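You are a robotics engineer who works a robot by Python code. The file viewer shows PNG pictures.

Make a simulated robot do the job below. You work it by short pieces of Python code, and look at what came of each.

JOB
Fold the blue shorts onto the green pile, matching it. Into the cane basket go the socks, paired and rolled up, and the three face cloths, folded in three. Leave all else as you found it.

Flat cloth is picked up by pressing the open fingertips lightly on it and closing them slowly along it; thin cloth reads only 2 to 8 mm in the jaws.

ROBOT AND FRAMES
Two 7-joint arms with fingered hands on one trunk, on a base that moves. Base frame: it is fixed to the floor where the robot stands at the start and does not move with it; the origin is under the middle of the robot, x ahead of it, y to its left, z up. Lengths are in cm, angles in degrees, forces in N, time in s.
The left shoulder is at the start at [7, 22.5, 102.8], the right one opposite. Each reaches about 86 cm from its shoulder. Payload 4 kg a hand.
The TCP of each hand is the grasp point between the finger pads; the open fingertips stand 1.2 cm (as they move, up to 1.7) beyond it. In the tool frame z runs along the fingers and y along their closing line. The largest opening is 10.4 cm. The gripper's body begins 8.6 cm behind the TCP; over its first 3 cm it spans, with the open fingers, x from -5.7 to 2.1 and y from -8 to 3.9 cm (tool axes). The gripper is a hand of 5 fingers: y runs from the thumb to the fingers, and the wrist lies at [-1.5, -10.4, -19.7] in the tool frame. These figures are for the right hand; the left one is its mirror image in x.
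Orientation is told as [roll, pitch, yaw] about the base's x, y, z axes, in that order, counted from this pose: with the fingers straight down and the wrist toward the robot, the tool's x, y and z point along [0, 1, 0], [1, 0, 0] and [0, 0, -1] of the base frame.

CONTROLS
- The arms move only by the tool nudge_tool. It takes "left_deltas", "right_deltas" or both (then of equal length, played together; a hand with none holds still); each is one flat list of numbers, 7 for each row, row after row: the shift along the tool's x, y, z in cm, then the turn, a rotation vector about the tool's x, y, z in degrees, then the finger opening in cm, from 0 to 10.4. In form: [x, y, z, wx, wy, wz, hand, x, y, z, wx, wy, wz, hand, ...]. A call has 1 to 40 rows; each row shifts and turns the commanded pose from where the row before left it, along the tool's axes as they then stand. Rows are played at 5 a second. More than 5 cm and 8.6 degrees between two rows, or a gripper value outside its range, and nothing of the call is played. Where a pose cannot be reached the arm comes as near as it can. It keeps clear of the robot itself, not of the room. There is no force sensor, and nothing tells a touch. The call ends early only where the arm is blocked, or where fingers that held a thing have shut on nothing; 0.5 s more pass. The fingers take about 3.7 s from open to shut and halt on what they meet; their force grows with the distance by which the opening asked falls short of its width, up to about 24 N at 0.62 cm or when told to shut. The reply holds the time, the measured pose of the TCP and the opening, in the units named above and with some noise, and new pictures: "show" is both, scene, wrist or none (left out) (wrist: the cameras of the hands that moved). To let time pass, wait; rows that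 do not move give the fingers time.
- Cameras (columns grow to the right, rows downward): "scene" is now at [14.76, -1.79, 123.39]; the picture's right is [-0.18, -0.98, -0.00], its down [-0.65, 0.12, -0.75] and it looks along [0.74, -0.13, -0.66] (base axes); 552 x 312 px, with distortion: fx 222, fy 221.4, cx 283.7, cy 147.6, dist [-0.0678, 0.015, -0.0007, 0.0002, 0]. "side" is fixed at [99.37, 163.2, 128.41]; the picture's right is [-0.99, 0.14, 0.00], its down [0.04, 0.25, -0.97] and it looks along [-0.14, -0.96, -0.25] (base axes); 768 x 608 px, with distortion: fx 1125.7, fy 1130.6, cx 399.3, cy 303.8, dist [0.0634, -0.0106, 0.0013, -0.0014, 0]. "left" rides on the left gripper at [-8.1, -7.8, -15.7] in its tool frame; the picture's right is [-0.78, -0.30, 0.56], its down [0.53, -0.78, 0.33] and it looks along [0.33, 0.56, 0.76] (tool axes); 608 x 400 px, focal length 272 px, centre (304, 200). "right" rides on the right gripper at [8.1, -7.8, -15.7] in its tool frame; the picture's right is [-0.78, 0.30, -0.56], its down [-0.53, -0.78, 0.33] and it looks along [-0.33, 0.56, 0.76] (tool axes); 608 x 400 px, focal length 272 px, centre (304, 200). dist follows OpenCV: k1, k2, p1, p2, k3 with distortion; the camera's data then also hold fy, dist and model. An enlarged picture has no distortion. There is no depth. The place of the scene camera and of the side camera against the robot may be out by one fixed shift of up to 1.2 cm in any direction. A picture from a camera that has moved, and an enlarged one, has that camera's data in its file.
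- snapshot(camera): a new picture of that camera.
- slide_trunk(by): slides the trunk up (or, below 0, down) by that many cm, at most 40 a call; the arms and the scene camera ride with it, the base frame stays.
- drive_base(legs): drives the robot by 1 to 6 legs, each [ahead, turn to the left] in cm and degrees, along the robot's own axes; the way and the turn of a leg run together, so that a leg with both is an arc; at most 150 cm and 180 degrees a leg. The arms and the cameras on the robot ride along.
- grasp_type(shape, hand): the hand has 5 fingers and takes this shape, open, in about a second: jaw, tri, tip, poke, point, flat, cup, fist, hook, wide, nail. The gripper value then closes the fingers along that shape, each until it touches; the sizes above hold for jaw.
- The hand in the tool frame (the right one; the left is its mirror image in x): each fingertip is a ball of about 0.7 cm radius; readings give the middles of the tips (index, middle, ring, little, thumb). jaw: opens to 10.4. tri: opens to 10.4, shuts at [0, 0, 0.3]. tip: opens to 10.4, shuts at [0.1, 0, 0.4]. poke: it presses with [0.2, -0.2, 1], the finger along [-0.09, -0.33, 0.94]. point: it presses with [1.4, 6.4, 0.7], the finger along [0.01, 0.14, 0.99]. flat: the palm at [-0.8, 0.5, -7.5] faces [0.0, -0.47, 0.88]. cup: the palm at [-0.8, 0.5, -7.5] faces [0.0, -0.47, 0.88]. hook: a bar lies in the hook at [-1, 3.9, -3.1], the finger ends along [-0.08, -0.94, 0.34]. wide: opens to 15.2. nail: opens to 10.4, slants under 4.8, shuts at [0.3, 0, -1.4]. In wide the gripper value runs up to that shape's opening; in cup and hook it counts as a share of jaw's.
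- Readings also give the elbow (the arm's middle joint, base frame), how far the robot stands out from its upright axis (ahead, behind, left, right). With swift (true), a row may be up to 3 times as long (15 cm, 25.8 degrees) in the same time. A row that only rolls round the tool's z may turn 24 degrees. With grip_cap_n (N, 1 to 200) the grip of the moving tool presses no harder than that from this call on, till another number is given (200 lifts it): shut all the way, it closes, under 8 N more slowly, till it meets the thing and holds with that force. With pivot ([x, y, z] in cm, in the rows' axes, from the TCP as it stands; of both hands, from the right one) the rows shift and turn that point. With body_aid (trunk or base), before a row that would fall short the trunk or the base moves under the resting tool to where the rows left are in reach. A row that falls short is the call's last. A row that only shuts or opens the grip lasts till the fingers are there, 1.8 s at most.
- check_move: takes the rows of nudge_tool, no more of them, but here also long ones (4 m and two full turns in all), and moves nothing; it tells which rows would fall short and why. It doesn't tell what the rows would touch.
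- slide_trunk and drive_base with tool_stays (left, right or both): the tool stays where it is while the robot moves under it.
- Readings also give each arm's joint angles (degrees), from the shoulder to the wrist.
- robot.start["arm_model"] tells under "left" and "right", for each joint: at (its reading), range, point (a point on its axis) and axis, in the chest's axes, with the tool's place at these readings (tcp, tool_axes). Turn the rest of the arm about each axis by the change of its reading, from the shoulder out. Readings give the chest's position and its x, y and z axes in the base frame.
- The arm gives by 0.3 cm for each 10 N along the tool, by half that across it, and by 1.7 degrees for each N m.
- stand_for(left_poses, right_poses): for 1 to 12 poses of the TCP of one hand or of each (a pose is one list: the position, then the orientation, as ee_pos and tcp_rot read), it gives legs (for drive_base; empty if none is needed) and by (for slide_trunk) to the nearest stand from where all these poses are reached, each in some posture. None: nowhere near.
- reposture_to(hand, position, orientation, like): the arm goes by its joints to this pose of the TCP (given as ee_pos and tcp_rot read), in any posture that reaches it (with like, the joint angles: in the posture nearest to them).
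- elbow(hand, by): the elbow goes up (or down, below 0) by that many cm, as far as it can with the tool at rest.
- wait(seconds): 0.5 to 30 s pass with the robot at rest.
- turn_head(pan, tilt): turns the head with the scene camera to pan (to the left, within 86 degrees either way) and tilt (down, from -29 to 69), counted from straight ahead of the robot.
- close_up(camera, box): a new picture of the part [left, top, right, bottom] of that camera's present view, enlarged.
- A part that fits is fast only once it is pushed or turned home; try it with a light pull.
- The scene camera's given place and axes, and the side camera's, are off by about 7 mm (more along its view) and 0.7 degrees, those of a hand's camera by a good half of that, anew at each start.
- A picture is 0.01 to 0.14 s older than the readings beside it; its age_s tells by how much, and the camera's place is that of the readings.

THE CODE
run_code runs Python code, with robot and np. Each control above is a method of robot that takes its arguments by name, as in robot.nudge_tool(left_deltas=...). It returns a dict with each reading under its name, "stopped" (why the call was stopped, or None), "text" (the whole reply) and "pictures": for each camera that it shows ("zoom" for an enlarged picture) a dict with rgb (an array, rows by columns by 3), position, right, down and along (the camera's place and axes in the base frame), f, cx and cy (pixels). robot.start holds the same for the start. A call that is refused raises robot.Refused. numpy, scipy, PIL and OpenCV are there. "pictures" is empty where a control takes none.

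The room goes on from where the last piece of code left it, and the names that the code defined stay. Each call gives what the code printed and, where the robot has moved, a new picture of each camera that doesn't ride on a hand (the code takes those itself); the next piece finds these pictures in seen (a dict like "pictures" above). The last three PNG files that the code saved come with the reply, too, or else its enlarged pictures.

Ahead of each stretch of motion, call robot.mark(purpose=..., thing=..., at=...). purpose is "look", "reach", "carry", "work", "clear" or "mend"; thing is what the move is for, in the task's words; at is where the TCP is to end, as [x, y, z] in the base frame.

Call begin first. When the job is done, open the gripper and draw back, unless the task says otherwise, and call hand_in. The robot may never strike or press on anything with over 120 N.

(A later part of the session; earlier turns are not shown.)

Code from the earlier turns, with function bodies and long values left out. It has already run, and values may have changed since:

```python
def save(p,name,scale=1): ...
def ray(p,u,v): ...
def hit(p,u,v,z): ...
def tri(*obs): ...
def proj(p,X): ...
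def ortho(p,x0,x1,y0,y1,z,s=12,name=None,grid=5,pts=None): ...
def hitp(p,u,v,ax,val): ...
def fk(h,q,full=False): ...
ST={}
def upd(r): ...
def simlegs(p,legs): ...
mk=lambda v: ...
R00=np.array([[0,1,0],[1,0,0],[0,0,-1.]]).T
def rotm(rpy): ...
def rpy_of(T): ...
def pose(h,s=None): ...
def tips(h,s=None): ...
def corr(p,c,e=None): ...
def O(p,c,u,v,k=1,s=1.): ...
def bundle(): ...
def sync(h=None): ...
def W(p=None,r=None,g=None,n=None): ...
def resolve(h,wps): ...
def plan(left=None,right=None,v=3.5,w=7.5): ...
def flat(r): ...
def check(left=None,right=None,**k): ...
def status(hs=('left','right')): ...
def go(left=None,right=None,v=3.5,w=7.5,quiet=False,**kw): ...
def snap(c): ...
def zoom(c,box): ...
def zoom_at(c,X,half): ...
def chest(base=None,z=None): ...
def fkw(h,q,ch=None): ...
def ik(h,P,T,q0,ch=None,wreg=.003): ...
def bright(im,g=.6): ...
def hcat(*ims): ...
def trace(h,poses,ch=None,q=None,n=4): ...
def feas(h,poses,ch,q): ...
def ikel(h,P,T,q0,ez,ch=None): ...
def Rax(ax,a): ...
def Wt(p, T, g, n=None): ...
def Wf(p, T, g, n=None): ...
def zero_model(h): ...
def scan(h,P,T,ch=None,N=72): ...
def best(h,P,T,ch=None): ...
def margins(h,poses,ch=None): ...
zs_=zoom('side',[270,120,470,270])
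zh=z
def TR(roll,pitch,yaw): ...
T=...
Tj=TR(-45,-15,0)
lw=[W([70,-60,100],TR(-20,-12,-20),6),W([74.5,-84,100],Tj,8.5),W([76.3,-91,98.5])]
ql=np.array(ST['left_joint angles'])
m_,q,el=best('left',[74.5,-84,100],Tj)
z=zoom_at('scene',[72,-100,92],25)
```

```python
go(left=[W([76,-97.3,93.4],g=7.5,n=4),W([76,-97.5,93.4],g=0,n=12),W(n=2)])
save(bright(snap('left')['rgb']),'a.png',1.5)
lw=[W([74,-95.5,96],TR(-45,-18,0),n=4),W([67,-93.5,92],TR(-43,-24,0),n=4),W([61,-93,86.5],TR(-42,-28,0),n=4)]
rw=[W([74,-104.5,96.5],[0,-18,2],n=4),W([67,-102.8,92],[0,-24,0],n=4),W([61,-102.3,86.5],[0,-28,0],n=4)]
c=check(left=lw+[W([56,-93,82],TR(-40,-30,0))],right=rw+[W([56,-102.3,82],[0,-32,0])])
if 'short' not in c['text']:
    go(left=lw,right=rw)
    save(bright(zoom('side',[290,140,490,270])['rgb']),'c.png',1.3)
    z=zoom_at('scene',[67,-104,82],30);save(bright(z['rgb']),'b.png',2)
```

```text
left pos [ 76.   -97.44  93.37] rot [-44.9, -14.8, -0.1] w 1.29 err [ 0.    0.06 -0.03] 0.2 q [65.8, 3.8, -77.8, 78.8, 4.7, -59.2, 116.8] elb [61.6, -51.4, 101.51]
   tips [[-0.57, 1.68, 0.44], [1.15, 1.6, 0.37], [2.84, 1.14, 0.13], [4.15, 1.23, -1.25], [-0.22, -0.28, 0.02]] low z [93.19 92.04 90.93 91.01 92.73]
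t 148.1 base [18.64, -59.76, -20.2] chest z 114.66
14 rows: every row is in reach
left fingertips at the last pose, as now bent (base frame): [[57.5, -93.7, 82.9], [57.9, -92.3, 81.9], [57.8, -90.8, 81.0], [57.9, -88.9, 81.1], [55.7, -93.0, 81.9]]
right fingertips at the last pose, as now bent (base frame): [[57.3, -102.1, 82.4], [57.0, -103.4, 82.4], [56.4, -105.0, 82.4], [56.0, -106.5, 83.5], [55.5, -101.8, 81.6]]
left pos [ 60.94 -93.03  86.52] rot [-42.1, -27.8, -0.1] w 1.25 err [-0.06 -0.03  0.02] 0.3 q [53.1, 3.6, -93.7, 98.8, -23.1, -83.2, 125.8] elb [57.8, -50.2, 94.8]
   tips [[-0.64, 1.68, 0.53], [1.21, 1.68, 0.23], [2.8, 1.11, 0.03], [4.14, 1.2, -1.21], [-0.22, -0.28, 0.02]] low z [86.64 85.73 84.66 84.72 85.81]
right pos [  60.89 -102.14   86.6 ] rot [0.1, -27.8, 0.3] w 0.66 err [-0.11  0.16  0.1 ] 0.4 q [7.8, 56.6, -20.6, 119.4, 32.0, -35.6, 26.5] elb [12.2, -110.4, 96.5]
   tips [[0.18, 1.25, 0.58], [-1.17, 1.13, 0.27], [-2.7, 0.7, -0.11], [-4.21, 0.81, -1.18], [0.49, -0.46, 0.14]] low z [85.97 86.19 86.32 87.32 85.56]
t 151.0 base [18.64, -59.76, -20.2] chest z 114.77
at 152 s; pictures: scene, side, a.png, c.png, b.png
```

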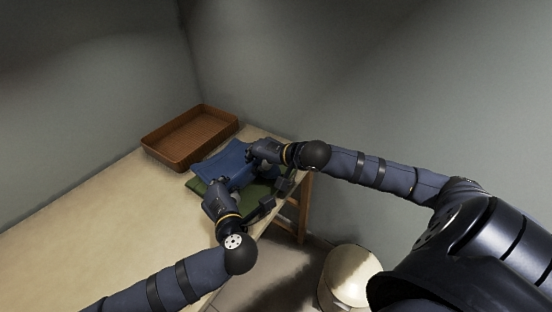

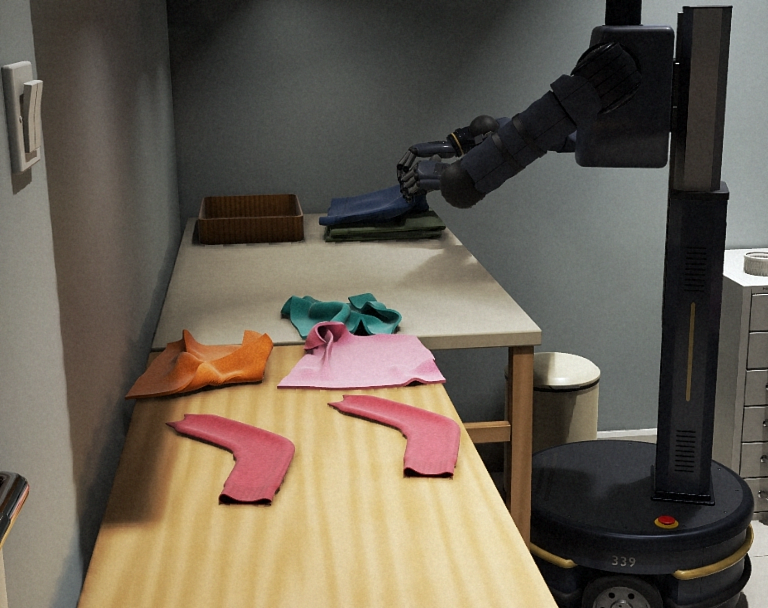

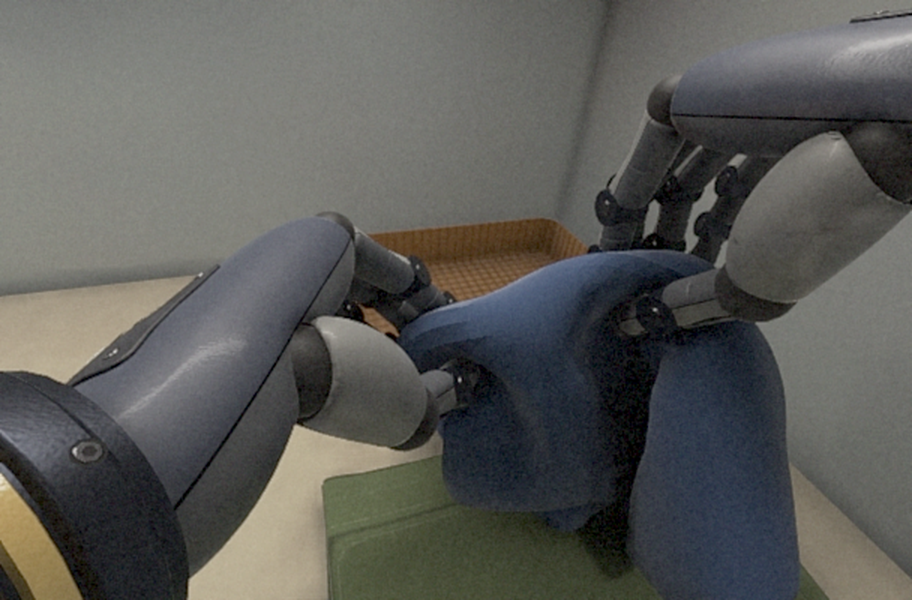

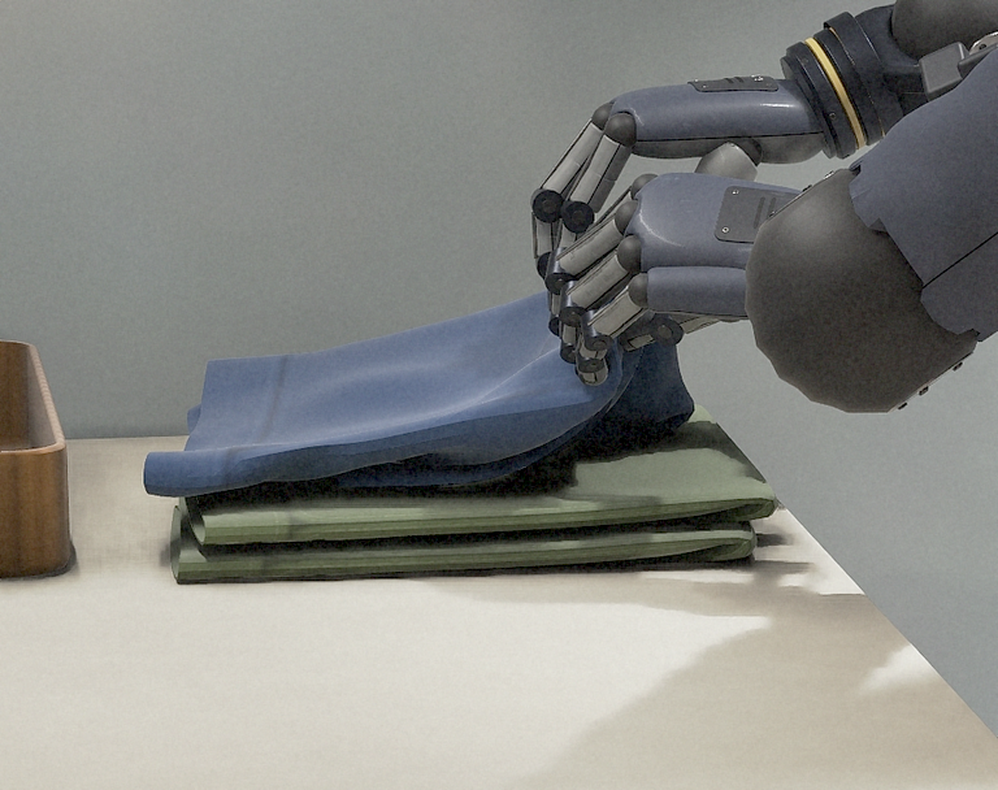

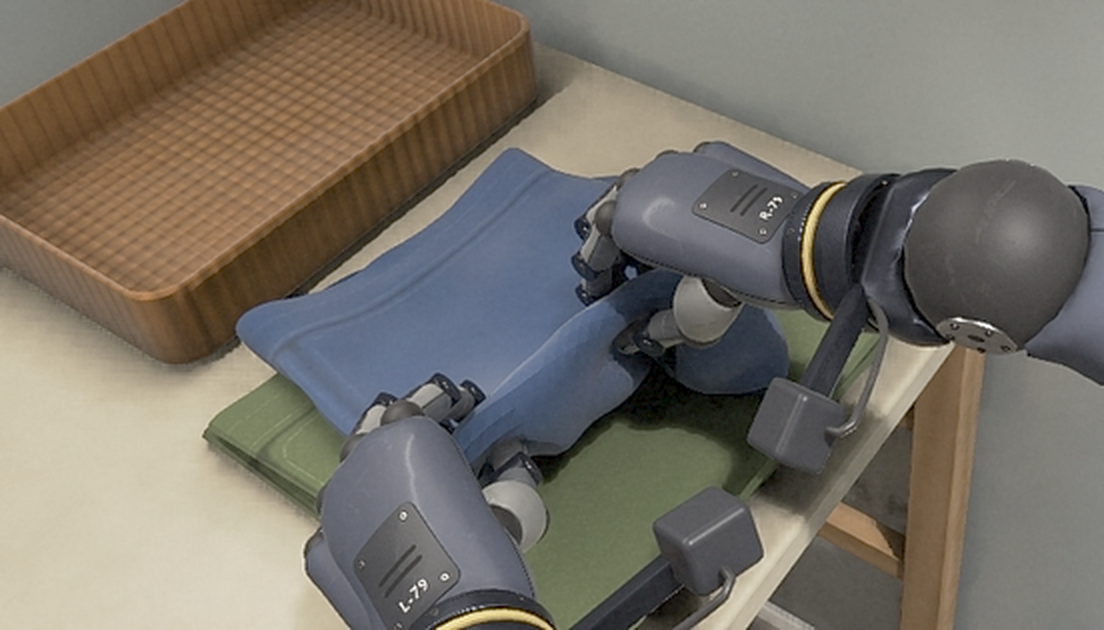

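```python
Lc=snap('left');Rc=snap('right');zh=z
save(bright(Lc['rgb'],.45),'a.png',2);save(bright(Rc['rgb'],.45),'b.png',1.5)
save(bright(ortho(z,48,90,-125,-84,80,s=16)),'c.png')
```

```text
at 156 s; pictures: a.png, b.png, c.png
```

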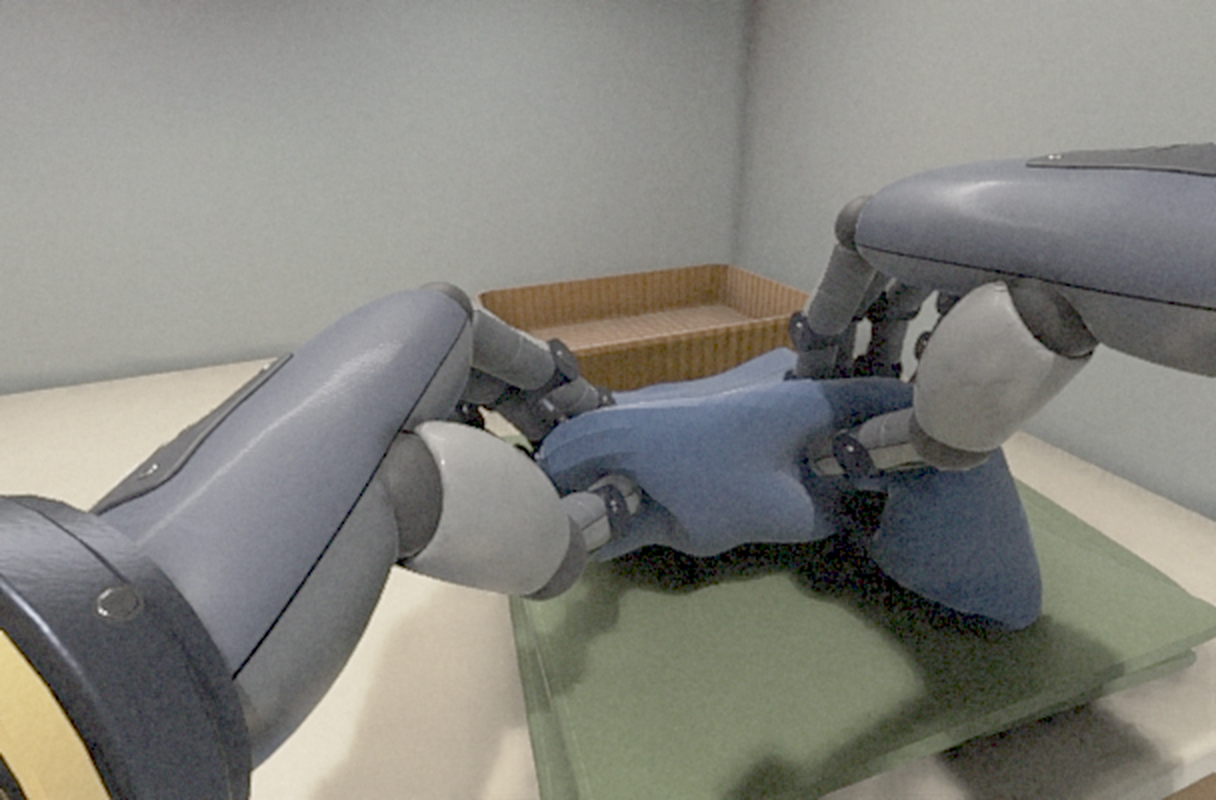

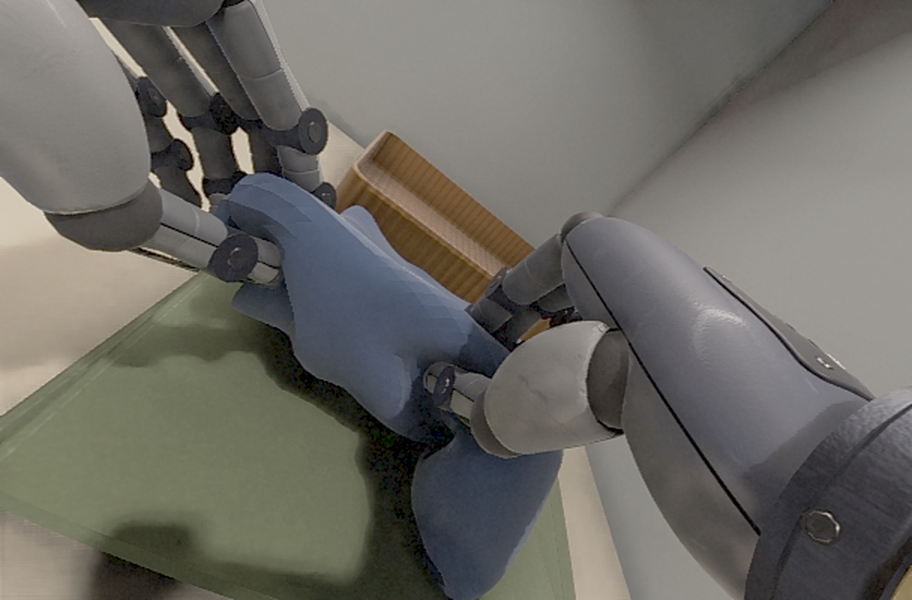

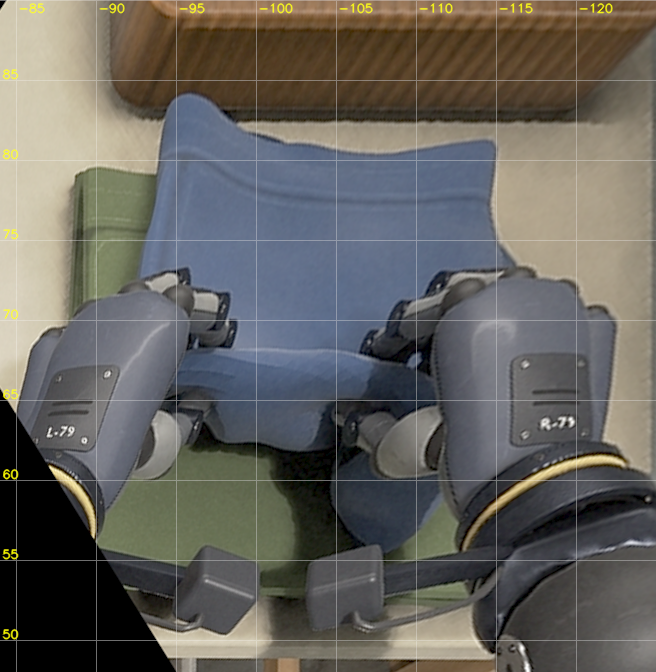

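```python
T1=rotm([0,-28,0]);T2=rotm([0,-38,0])
go(right=[Wt([60.6,-102.1,85.6],T1,4.5,n=7),Wt([61.5,-103.3,83.2],T1,5,n=3),Wt([61,-108,83],T2,5,n=5)])
Lc=snap('left');Rc=snap('right')
save(bright(Lc['rgb'],.45),'a.png',2);save(bright(Rc['rgb'],.45),'b.png',1.5)
z=zoom_at('scene',[64,-106,82],26);save(bright(z['rgb']),'c.png',2)
```

```text
right pos [  63.3  -107.97   85.24] rot [0.0, -38.1, 0.0] w 5.02 err [-0.08  0.03  0.  ] 0.1 q [6.9, 56.9, -21.2, 106.0, 35.3, -13.8, 20.3] elb [11.9, -110.4, 96.5]
   tips [[0.6, 3.15, 0.42], [-1.07, 3.2, 0.4], [-2.8, 3.25, -0.07], [-4.33, 3.39, -1.21], [0.14, -3.28, 0.26]] low z [86.15 86.2  86.6  87.58 82.31]
t 159.6 base [18.64, -59.76, -20.2] chest z 114.76
at 161 s; pictures: scene, side, a.png, b.png, c.png
```

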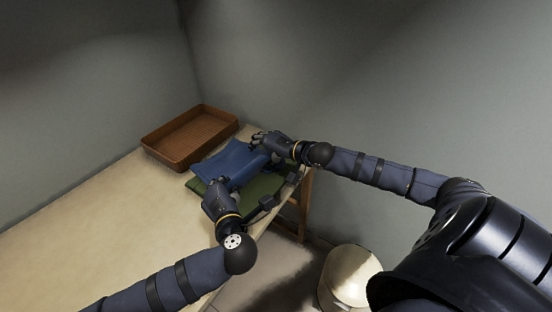

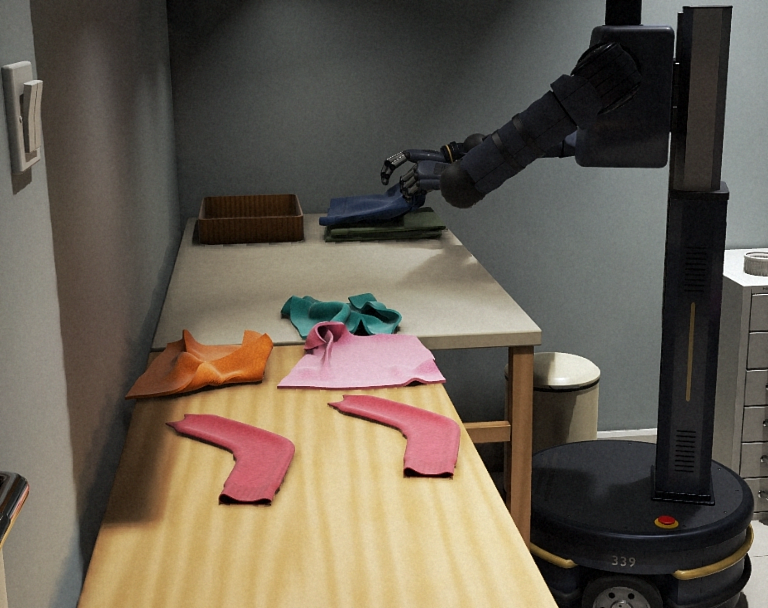

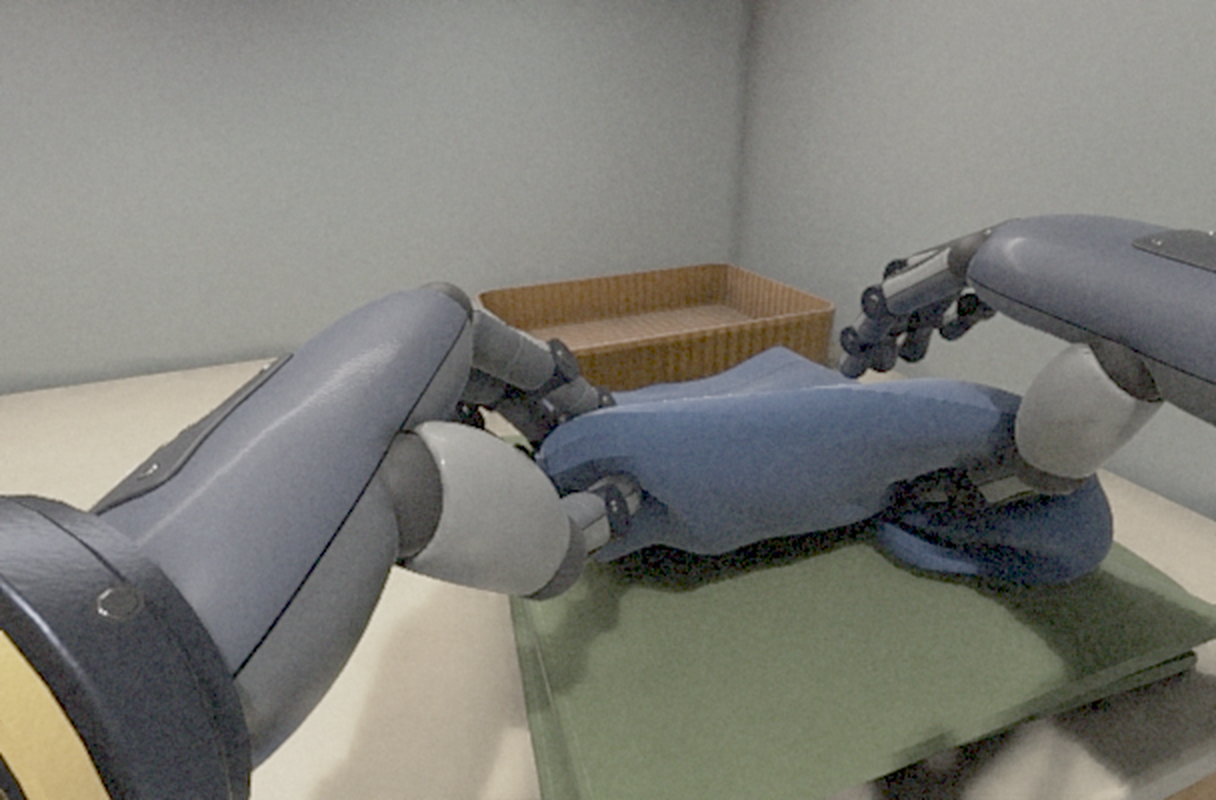

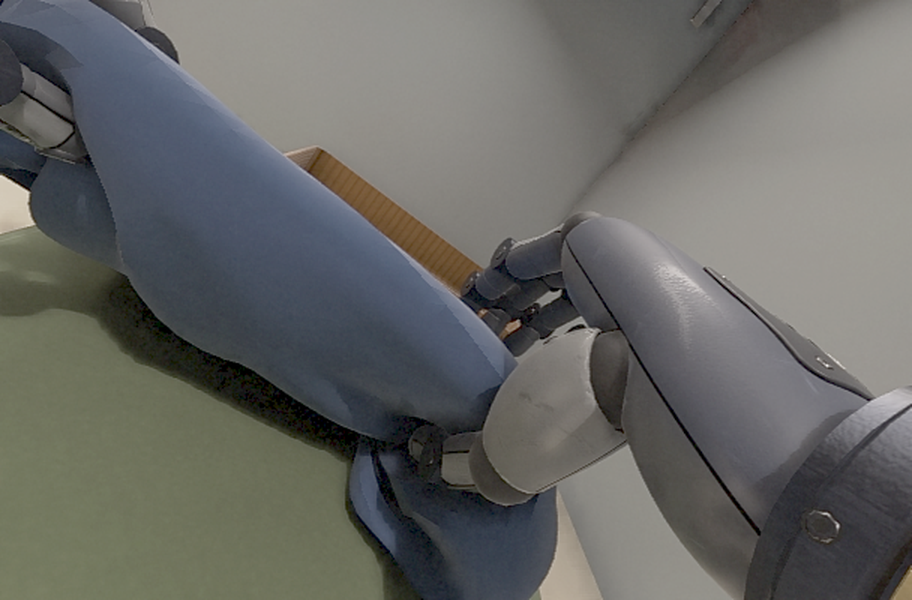

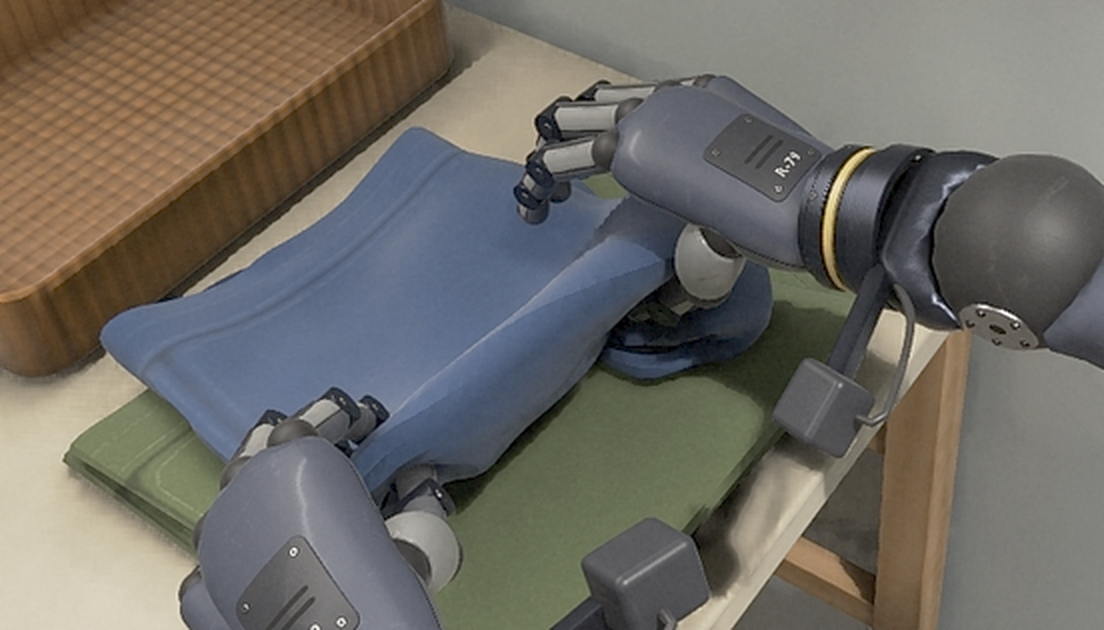

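```python
go(right=[Wt([61.3,-111,83.3],T2,5,n=3),Wt([61.5,-114,84.2],T2,5,n=4)])
Lc=snap('left');Rc=snap('right')
save(bright(Lc['rgb'],.45),'a.png',2);save(bright(Rc['rgb'],.45),'b.png',1.5)
z=zoom_at('scene',[64,-108,82],26);save(bright(z['rgb']),'c.png',2)
```

```text
right pos [  63.86 -113.99   86.47] rot [-0.1, -38.1, 0.0] w 5.02 err [-0.02  0.01  0.03] 0.1 q [23.2, 68.3, -40.8, 96.8, 48.5, -2.5, 19.5] elb [13.3, -114.0, 103.0]
   tips [[0.6, 3.15, 0.42], [-1.07, 3.2, 0.4], [-2.8, 3.25, -0.07], [-4.33, 3.39, -1.21], [0.01, -3.28, 0.31]] low z [87.38 87.43 87.83 88.82 83.5 ]
t 162.6 base [18.64, -59.76, -20.2] chest z 114.76
at 163 s; pictures: scene, side, a.png, b.png, c.png
```

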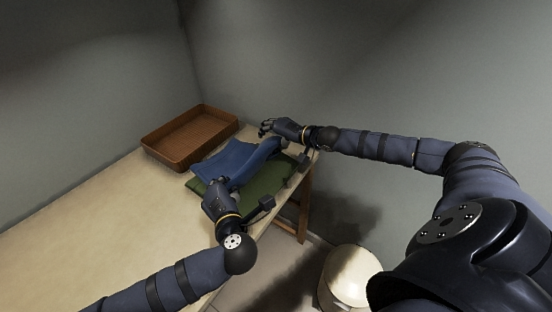

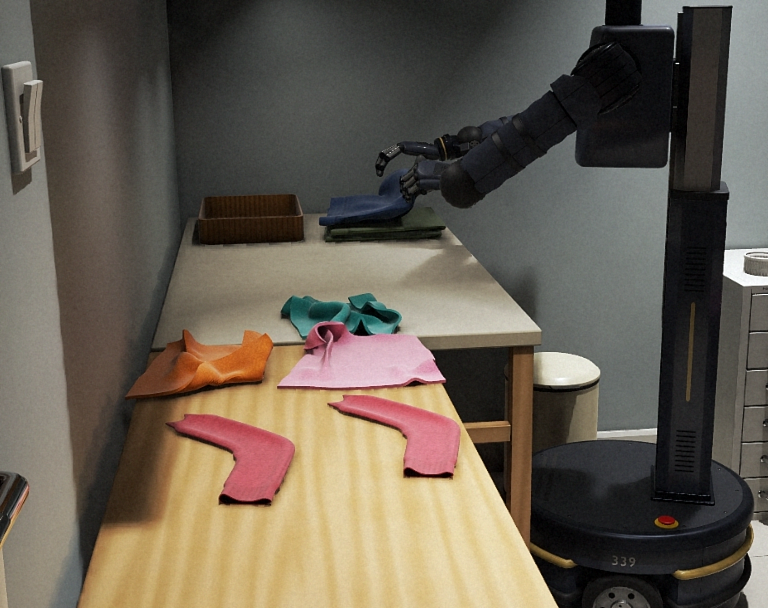

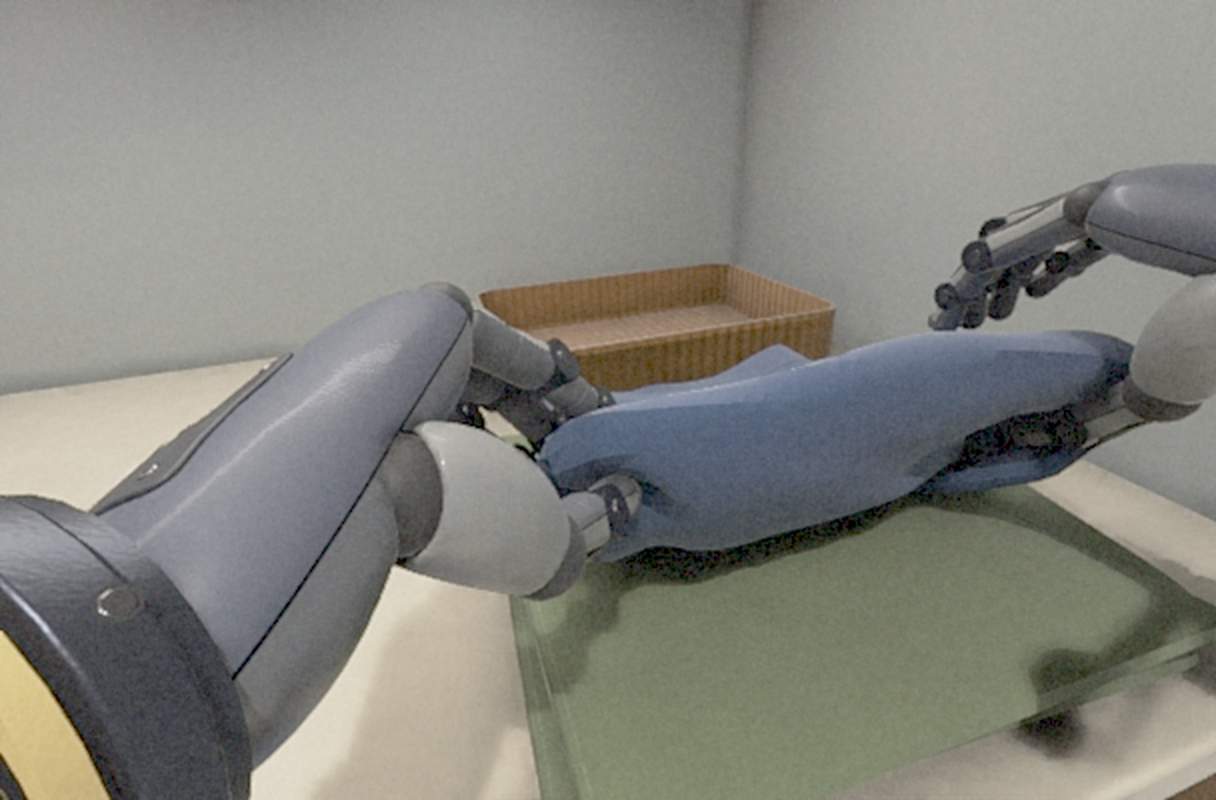

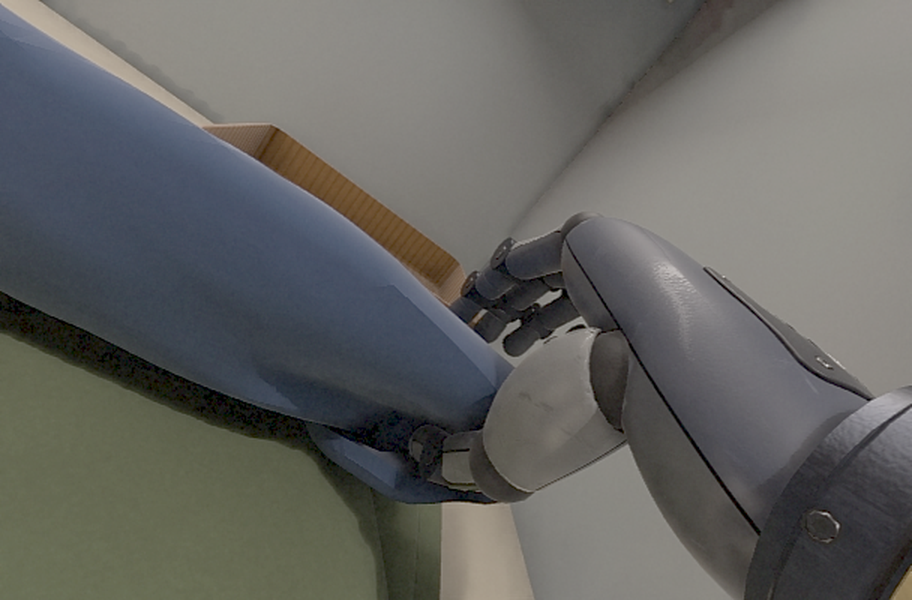

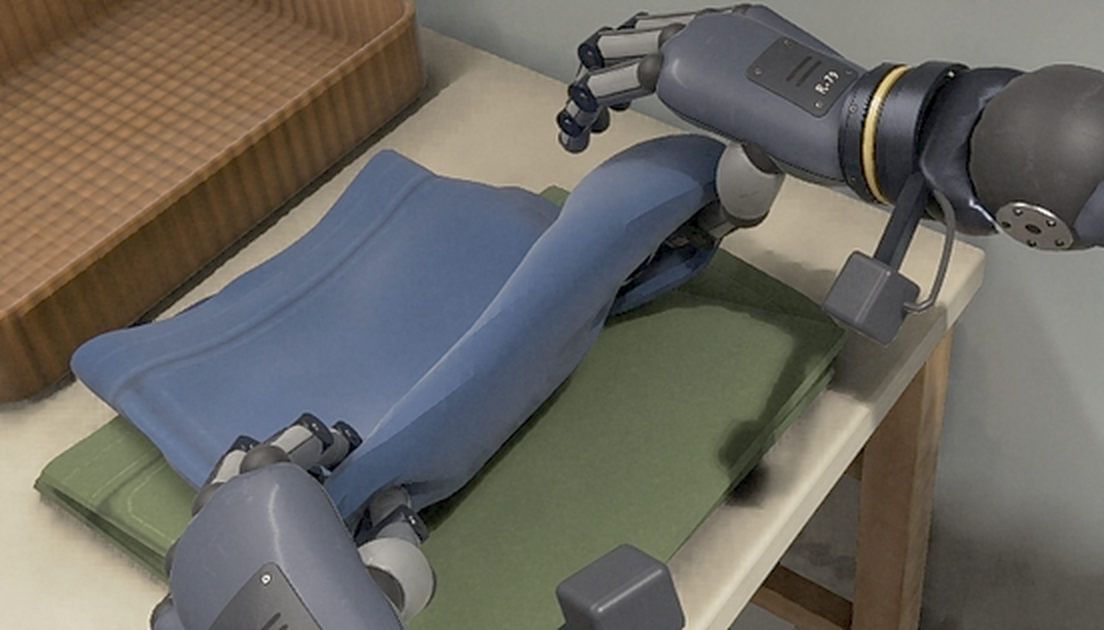

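```python
go(right=[Wt([61,-114.2,85],T2,0,n=10),W(n=2)])
lw=[W([63,-92.7,93],TR(-42,-24,0),n=4),W([70,-92.3,101],TR(-42,-16,0),n=4),W([76,-92.3,105],TR(-42,-10,0),n=4),W(n=3)]
rw=[W([63,-114.3,93],[0,-28,0],n=4),W([70,-114.2,101],[0,-18,0],n=4),W([76,-114.2,105],[0,-10,0],n=4),W(n=3)]
c=check(left=lw,right=rw)
if 'short' not in c['text']:
    go(left=lw,right=rw)
    save(bright(zoom('side',[250,70,490,260])['rgb']),'c.png',1.3)
    z=zoom_at('scene',[75,-103,92],34);save(bright(z['rgb']),'b.png',2)
    save(bright(hcat(snap('left')['rgb'],snap('right')['rgb']),.5),'a.png')
```

```text
right pos [  61.42 -114.21   85.73] rot [-0.1, -38.2, 0.1] w 0.82 err [ 0.01 -0.01  0.03] 0.2 q [14.7, 70.5, -34.7, 98.9, 47.8, 0.1, 19.8] elb [11.2, -113.8, 103.5]
   tips [[0.52, 1.3, 0.4], [-0.98, 1.19, 0.24], [-2.72, 0.63, 0.04], [-4.32, 0.72, -1.21], [0.09, -0.57, 0.14]] low z [85.52 85.58 85.39 86.43 84.57]
t 166.2 base [18.64, -59.76, -20.2] chest z 114.76
15 rows: every row is in reach
left fingertips at the last pose, as now bent (base frame): [[77.6, -93.1, 105.4], [77.7, -91.6, 104.3], [77.4, -90.2, 103.4], [77.5, -88.3, 103.4], [75.6, -92.4, 105.1]]
right fingertips at the last pose, as now bent (base frame): [[77.3, -113.7, 104.9], [77.1, -115.2, 104.9], [76.5, -116.9, 105.2], [76.5, -118.5, 106.4], [75.4, -114.1, 104.8]]
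left pos [ 76.   -92.37 104.94] rot [-42.0, -10.0, 0.0] w 1.25 err [ 0.   -0.07 -0.06] 0.0 q [72.9, 9.1, -65.1, 91.0, 22.2, -74.7, 103.1] elb [64.0, -48.9, 105.8]
   tips [[-0.64, 1.68, 0.53], [1.21, 1.68, 0.23], [2.81, 0.97, -0.01], [4.14, 1.2, -1.21], [-0.31, -0.35, 0.06]] low z [104.57 103.57 102.56 102.61 104.34]
right pos [  75.94 -114.21  105.01] rot [0.3, -10.2, 0.1] w 0.63 err [-0.06 -0.01  0.01] 0.4 q [79.8, 43.5, -54.5, 66.4, 73.7, -65.4, -3.6] elb [33.4, -112.2, 111.4]
   tips [[0.51, 1.31, 0.39], [-1.12, 1.08, 0.39], [-2.69, 0.45, -0.01], [-4.31, 0.71, -1.18], [0.12, -0.62, 0.08]] low z [104.16 104.11 104.39 105.57 104.12]
t 169.8 base [18.64, -59.76, -20.2] chest z 114.68
at 171 s; pictures: scene, side, c.png, b.png, a.png
```

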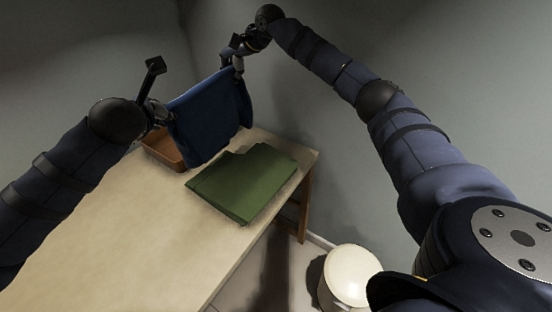

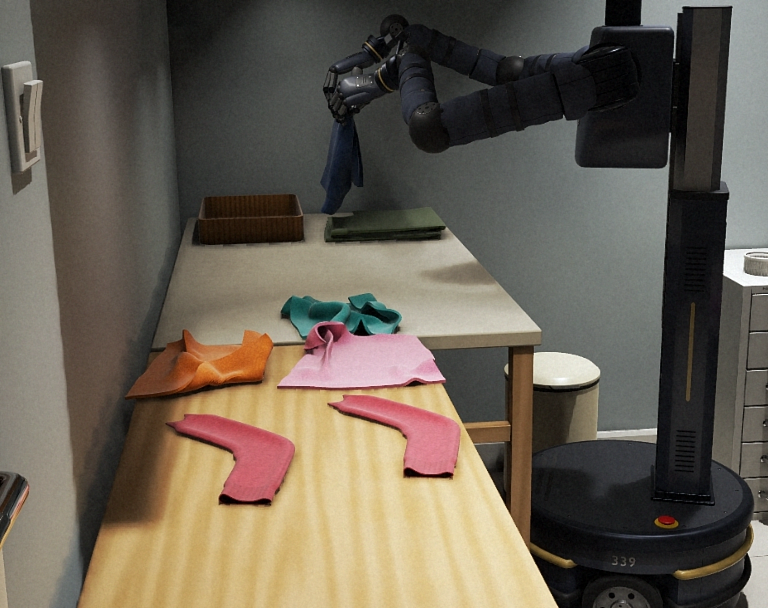

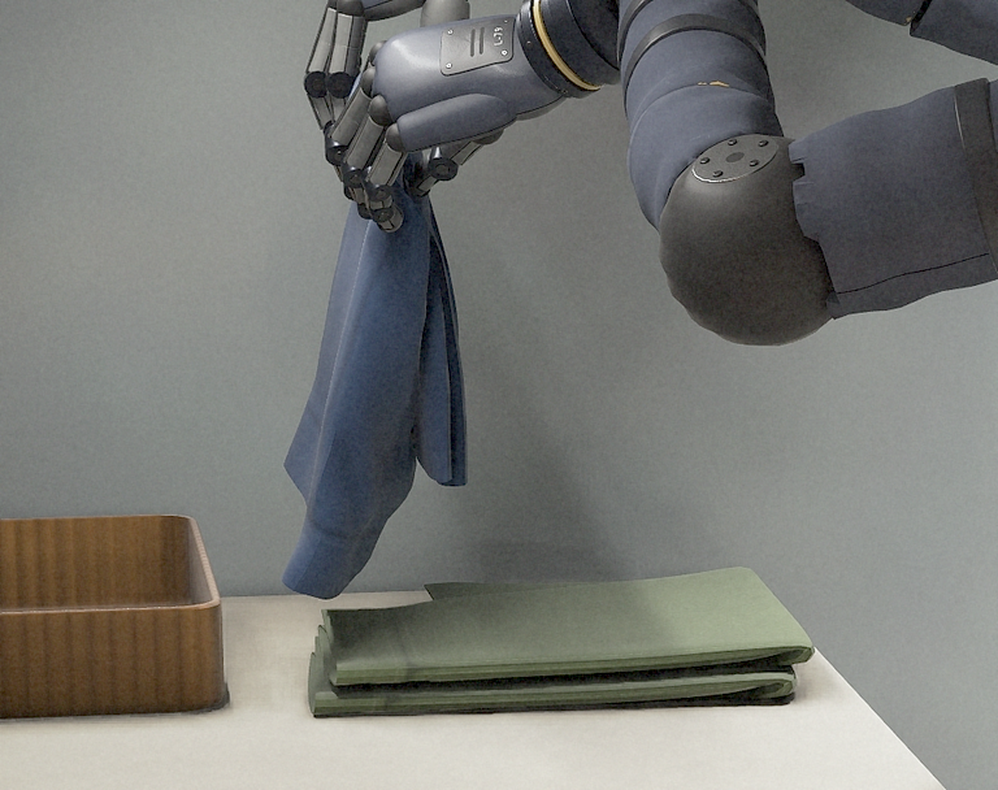

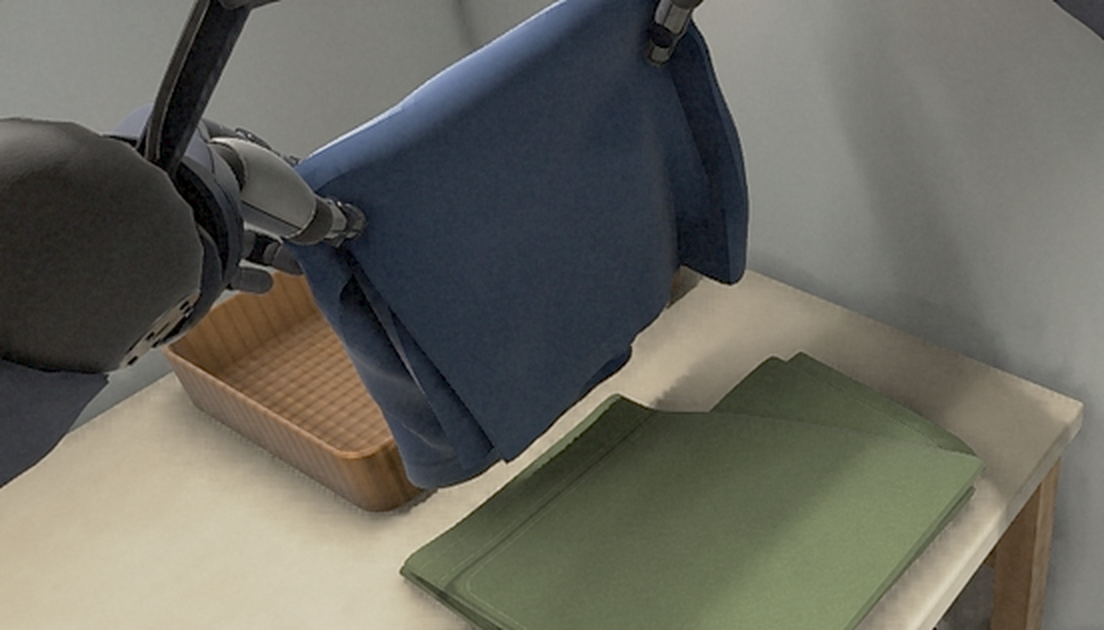

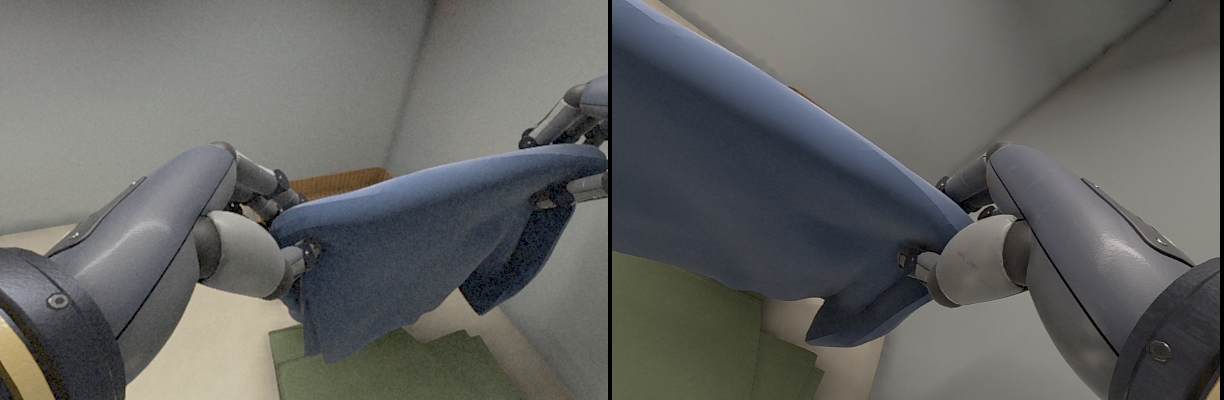

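```python
zs_=zoom('side',[250,70,490,260]);zh=z;Lc=snap('left');Rc=snap('right')
print('waist corner',tri((zs_,320/1.3,596/1.3),(zh,425/2,487/2)))
print('flap',tri((zs_,464/1.3,484/1.3),(zh,738/2,282/2),(Lc,480,314),(Rc,808-612,340)))
print('hem inner',tri((Lc,326,362),(zh,506/2,462/2)))
save(bright(zoom('scene',[150,55,280,185])['rgb'],.5),'a.png',2)
save(bright(Lc['rgb'],.45),'b.png',2)
```

```text
waist corner (array([ 81.51, -93.48,  81.9 ]), [0.04, 0.04])
flap (array([  72.42, -115.53,   86.04]), [1.91, 1.3, 0.72, 0.69])
hem inner (array([ 73.13, -94.69,  87.77]), [0.06, 0.06])
at 173 s; pictures: a.png, b.png
```

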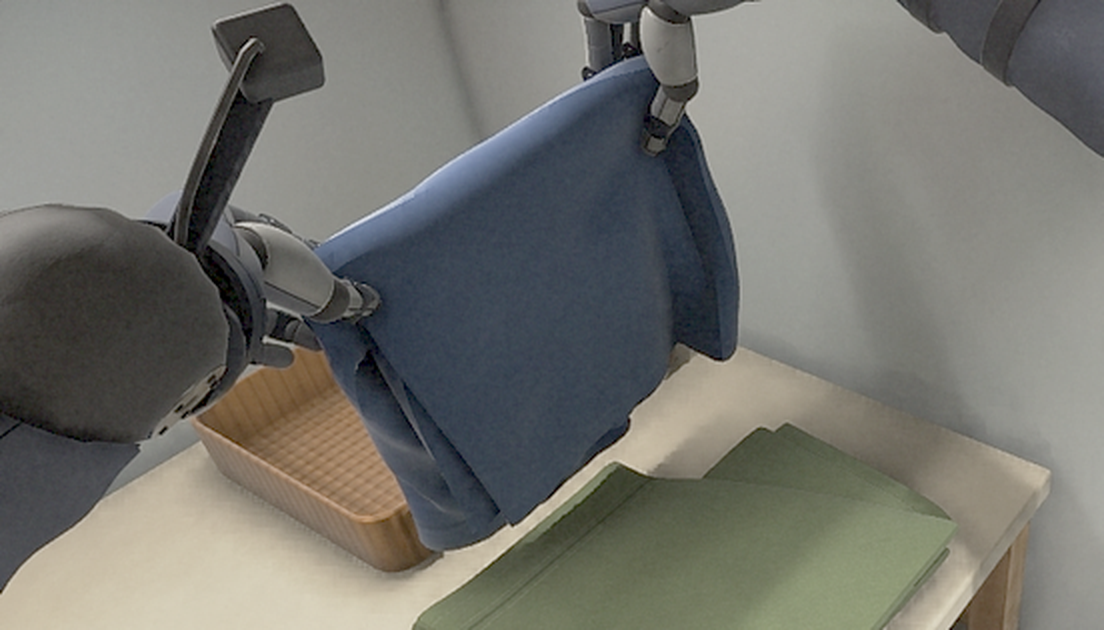

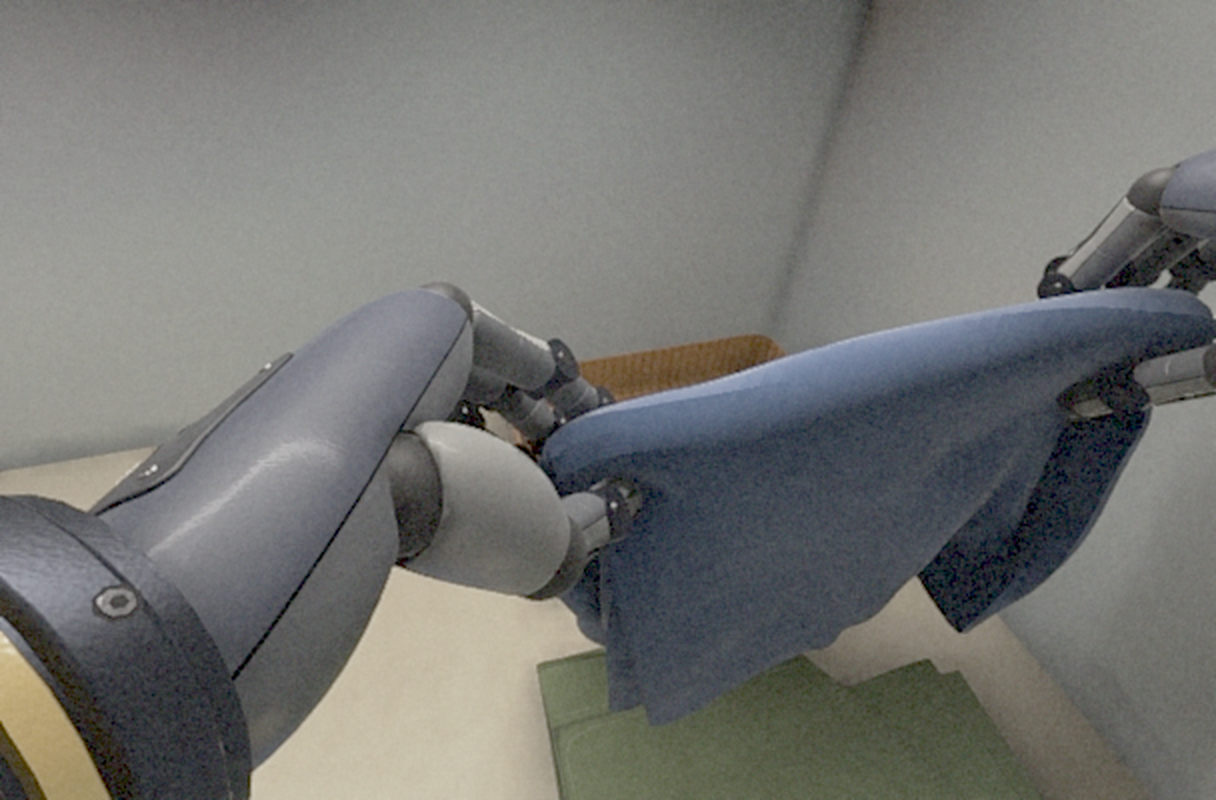

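```python
robot.mark(purpose='carry',thing='blue shorts',at=[57,-114,81.5])
lw=[W([78,-91.3,102.5],n=2),W([77.5,-92.8,97.5],TR(-42,-12,0),n=3),W([73,-90.3,93.5],TR(-42,-18,0),n=4),W([66,-89.8,89],TR(-42,-24,0),n=4)]
rw=[W([78,-113.2,101.3],n=2),W([77.7,-114.7,96.3],[0,-12,0],n=3),W([73.6,-112.2,92.5],[0,-20,0],n=4),W([67,-111.7,88.3],[0,-28,0],n=4)]
go(left=lw,right=rw)
save(bright(zoom('side',[290,140,490,270])['rgb']),'c.png',1.3)
z=zoom_at('scene',[67,-106,82],28);save(bright(z['rgb'],.5),'b.png',2)
save(bright(snap('left')['rgb'],.45),'a.png',2)
```

```text
left pos [ 65.94 -89.85  89.09] rot [-42.0, -24.0, 0.1] w 1.25 err [-0.06 -0.05  0.09] 0.1 q [51.6, 11.7, -82.9, 104.4, -17.3, -77.2, 118.0] elb [58.91, -45.6, 94.7]
   tips [[-0.78, 1.74, 0.51], [1.04, 1.57, 0.34], [2.81, 0.97, -0.01], [4.14, 1.2, -1.21], [-0.29, -0.35, 0.01]] low z [89.23 88.16 87.07 87.17 88.42]
right pos [  66.93 -111.77   88.42] rot [0.1, -28.1, -0.2] w 0.53 err [-0.07 -0.07  0.12] 0.2 q [40.5, 65.3, -50.7, 97.7, 54.9, -21.2, 17.4] elb [17.5, -114.6, 104.0]
   tips [[0.59, 1.1, 0.47], [-1.04, 1.12, 0.39], [-2.67, 0.49, 0.08], [-4.31, 0.71, -1.18], [0.15, -0.73, 0.18]] low z [87.82 87.9  87.88 89.09 87.22]
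t 175.8 base [18.64, -59.76, -20.2] chest z 114.77
at 176 s; pictures: scene, side, c.png, b.png, a.png
```

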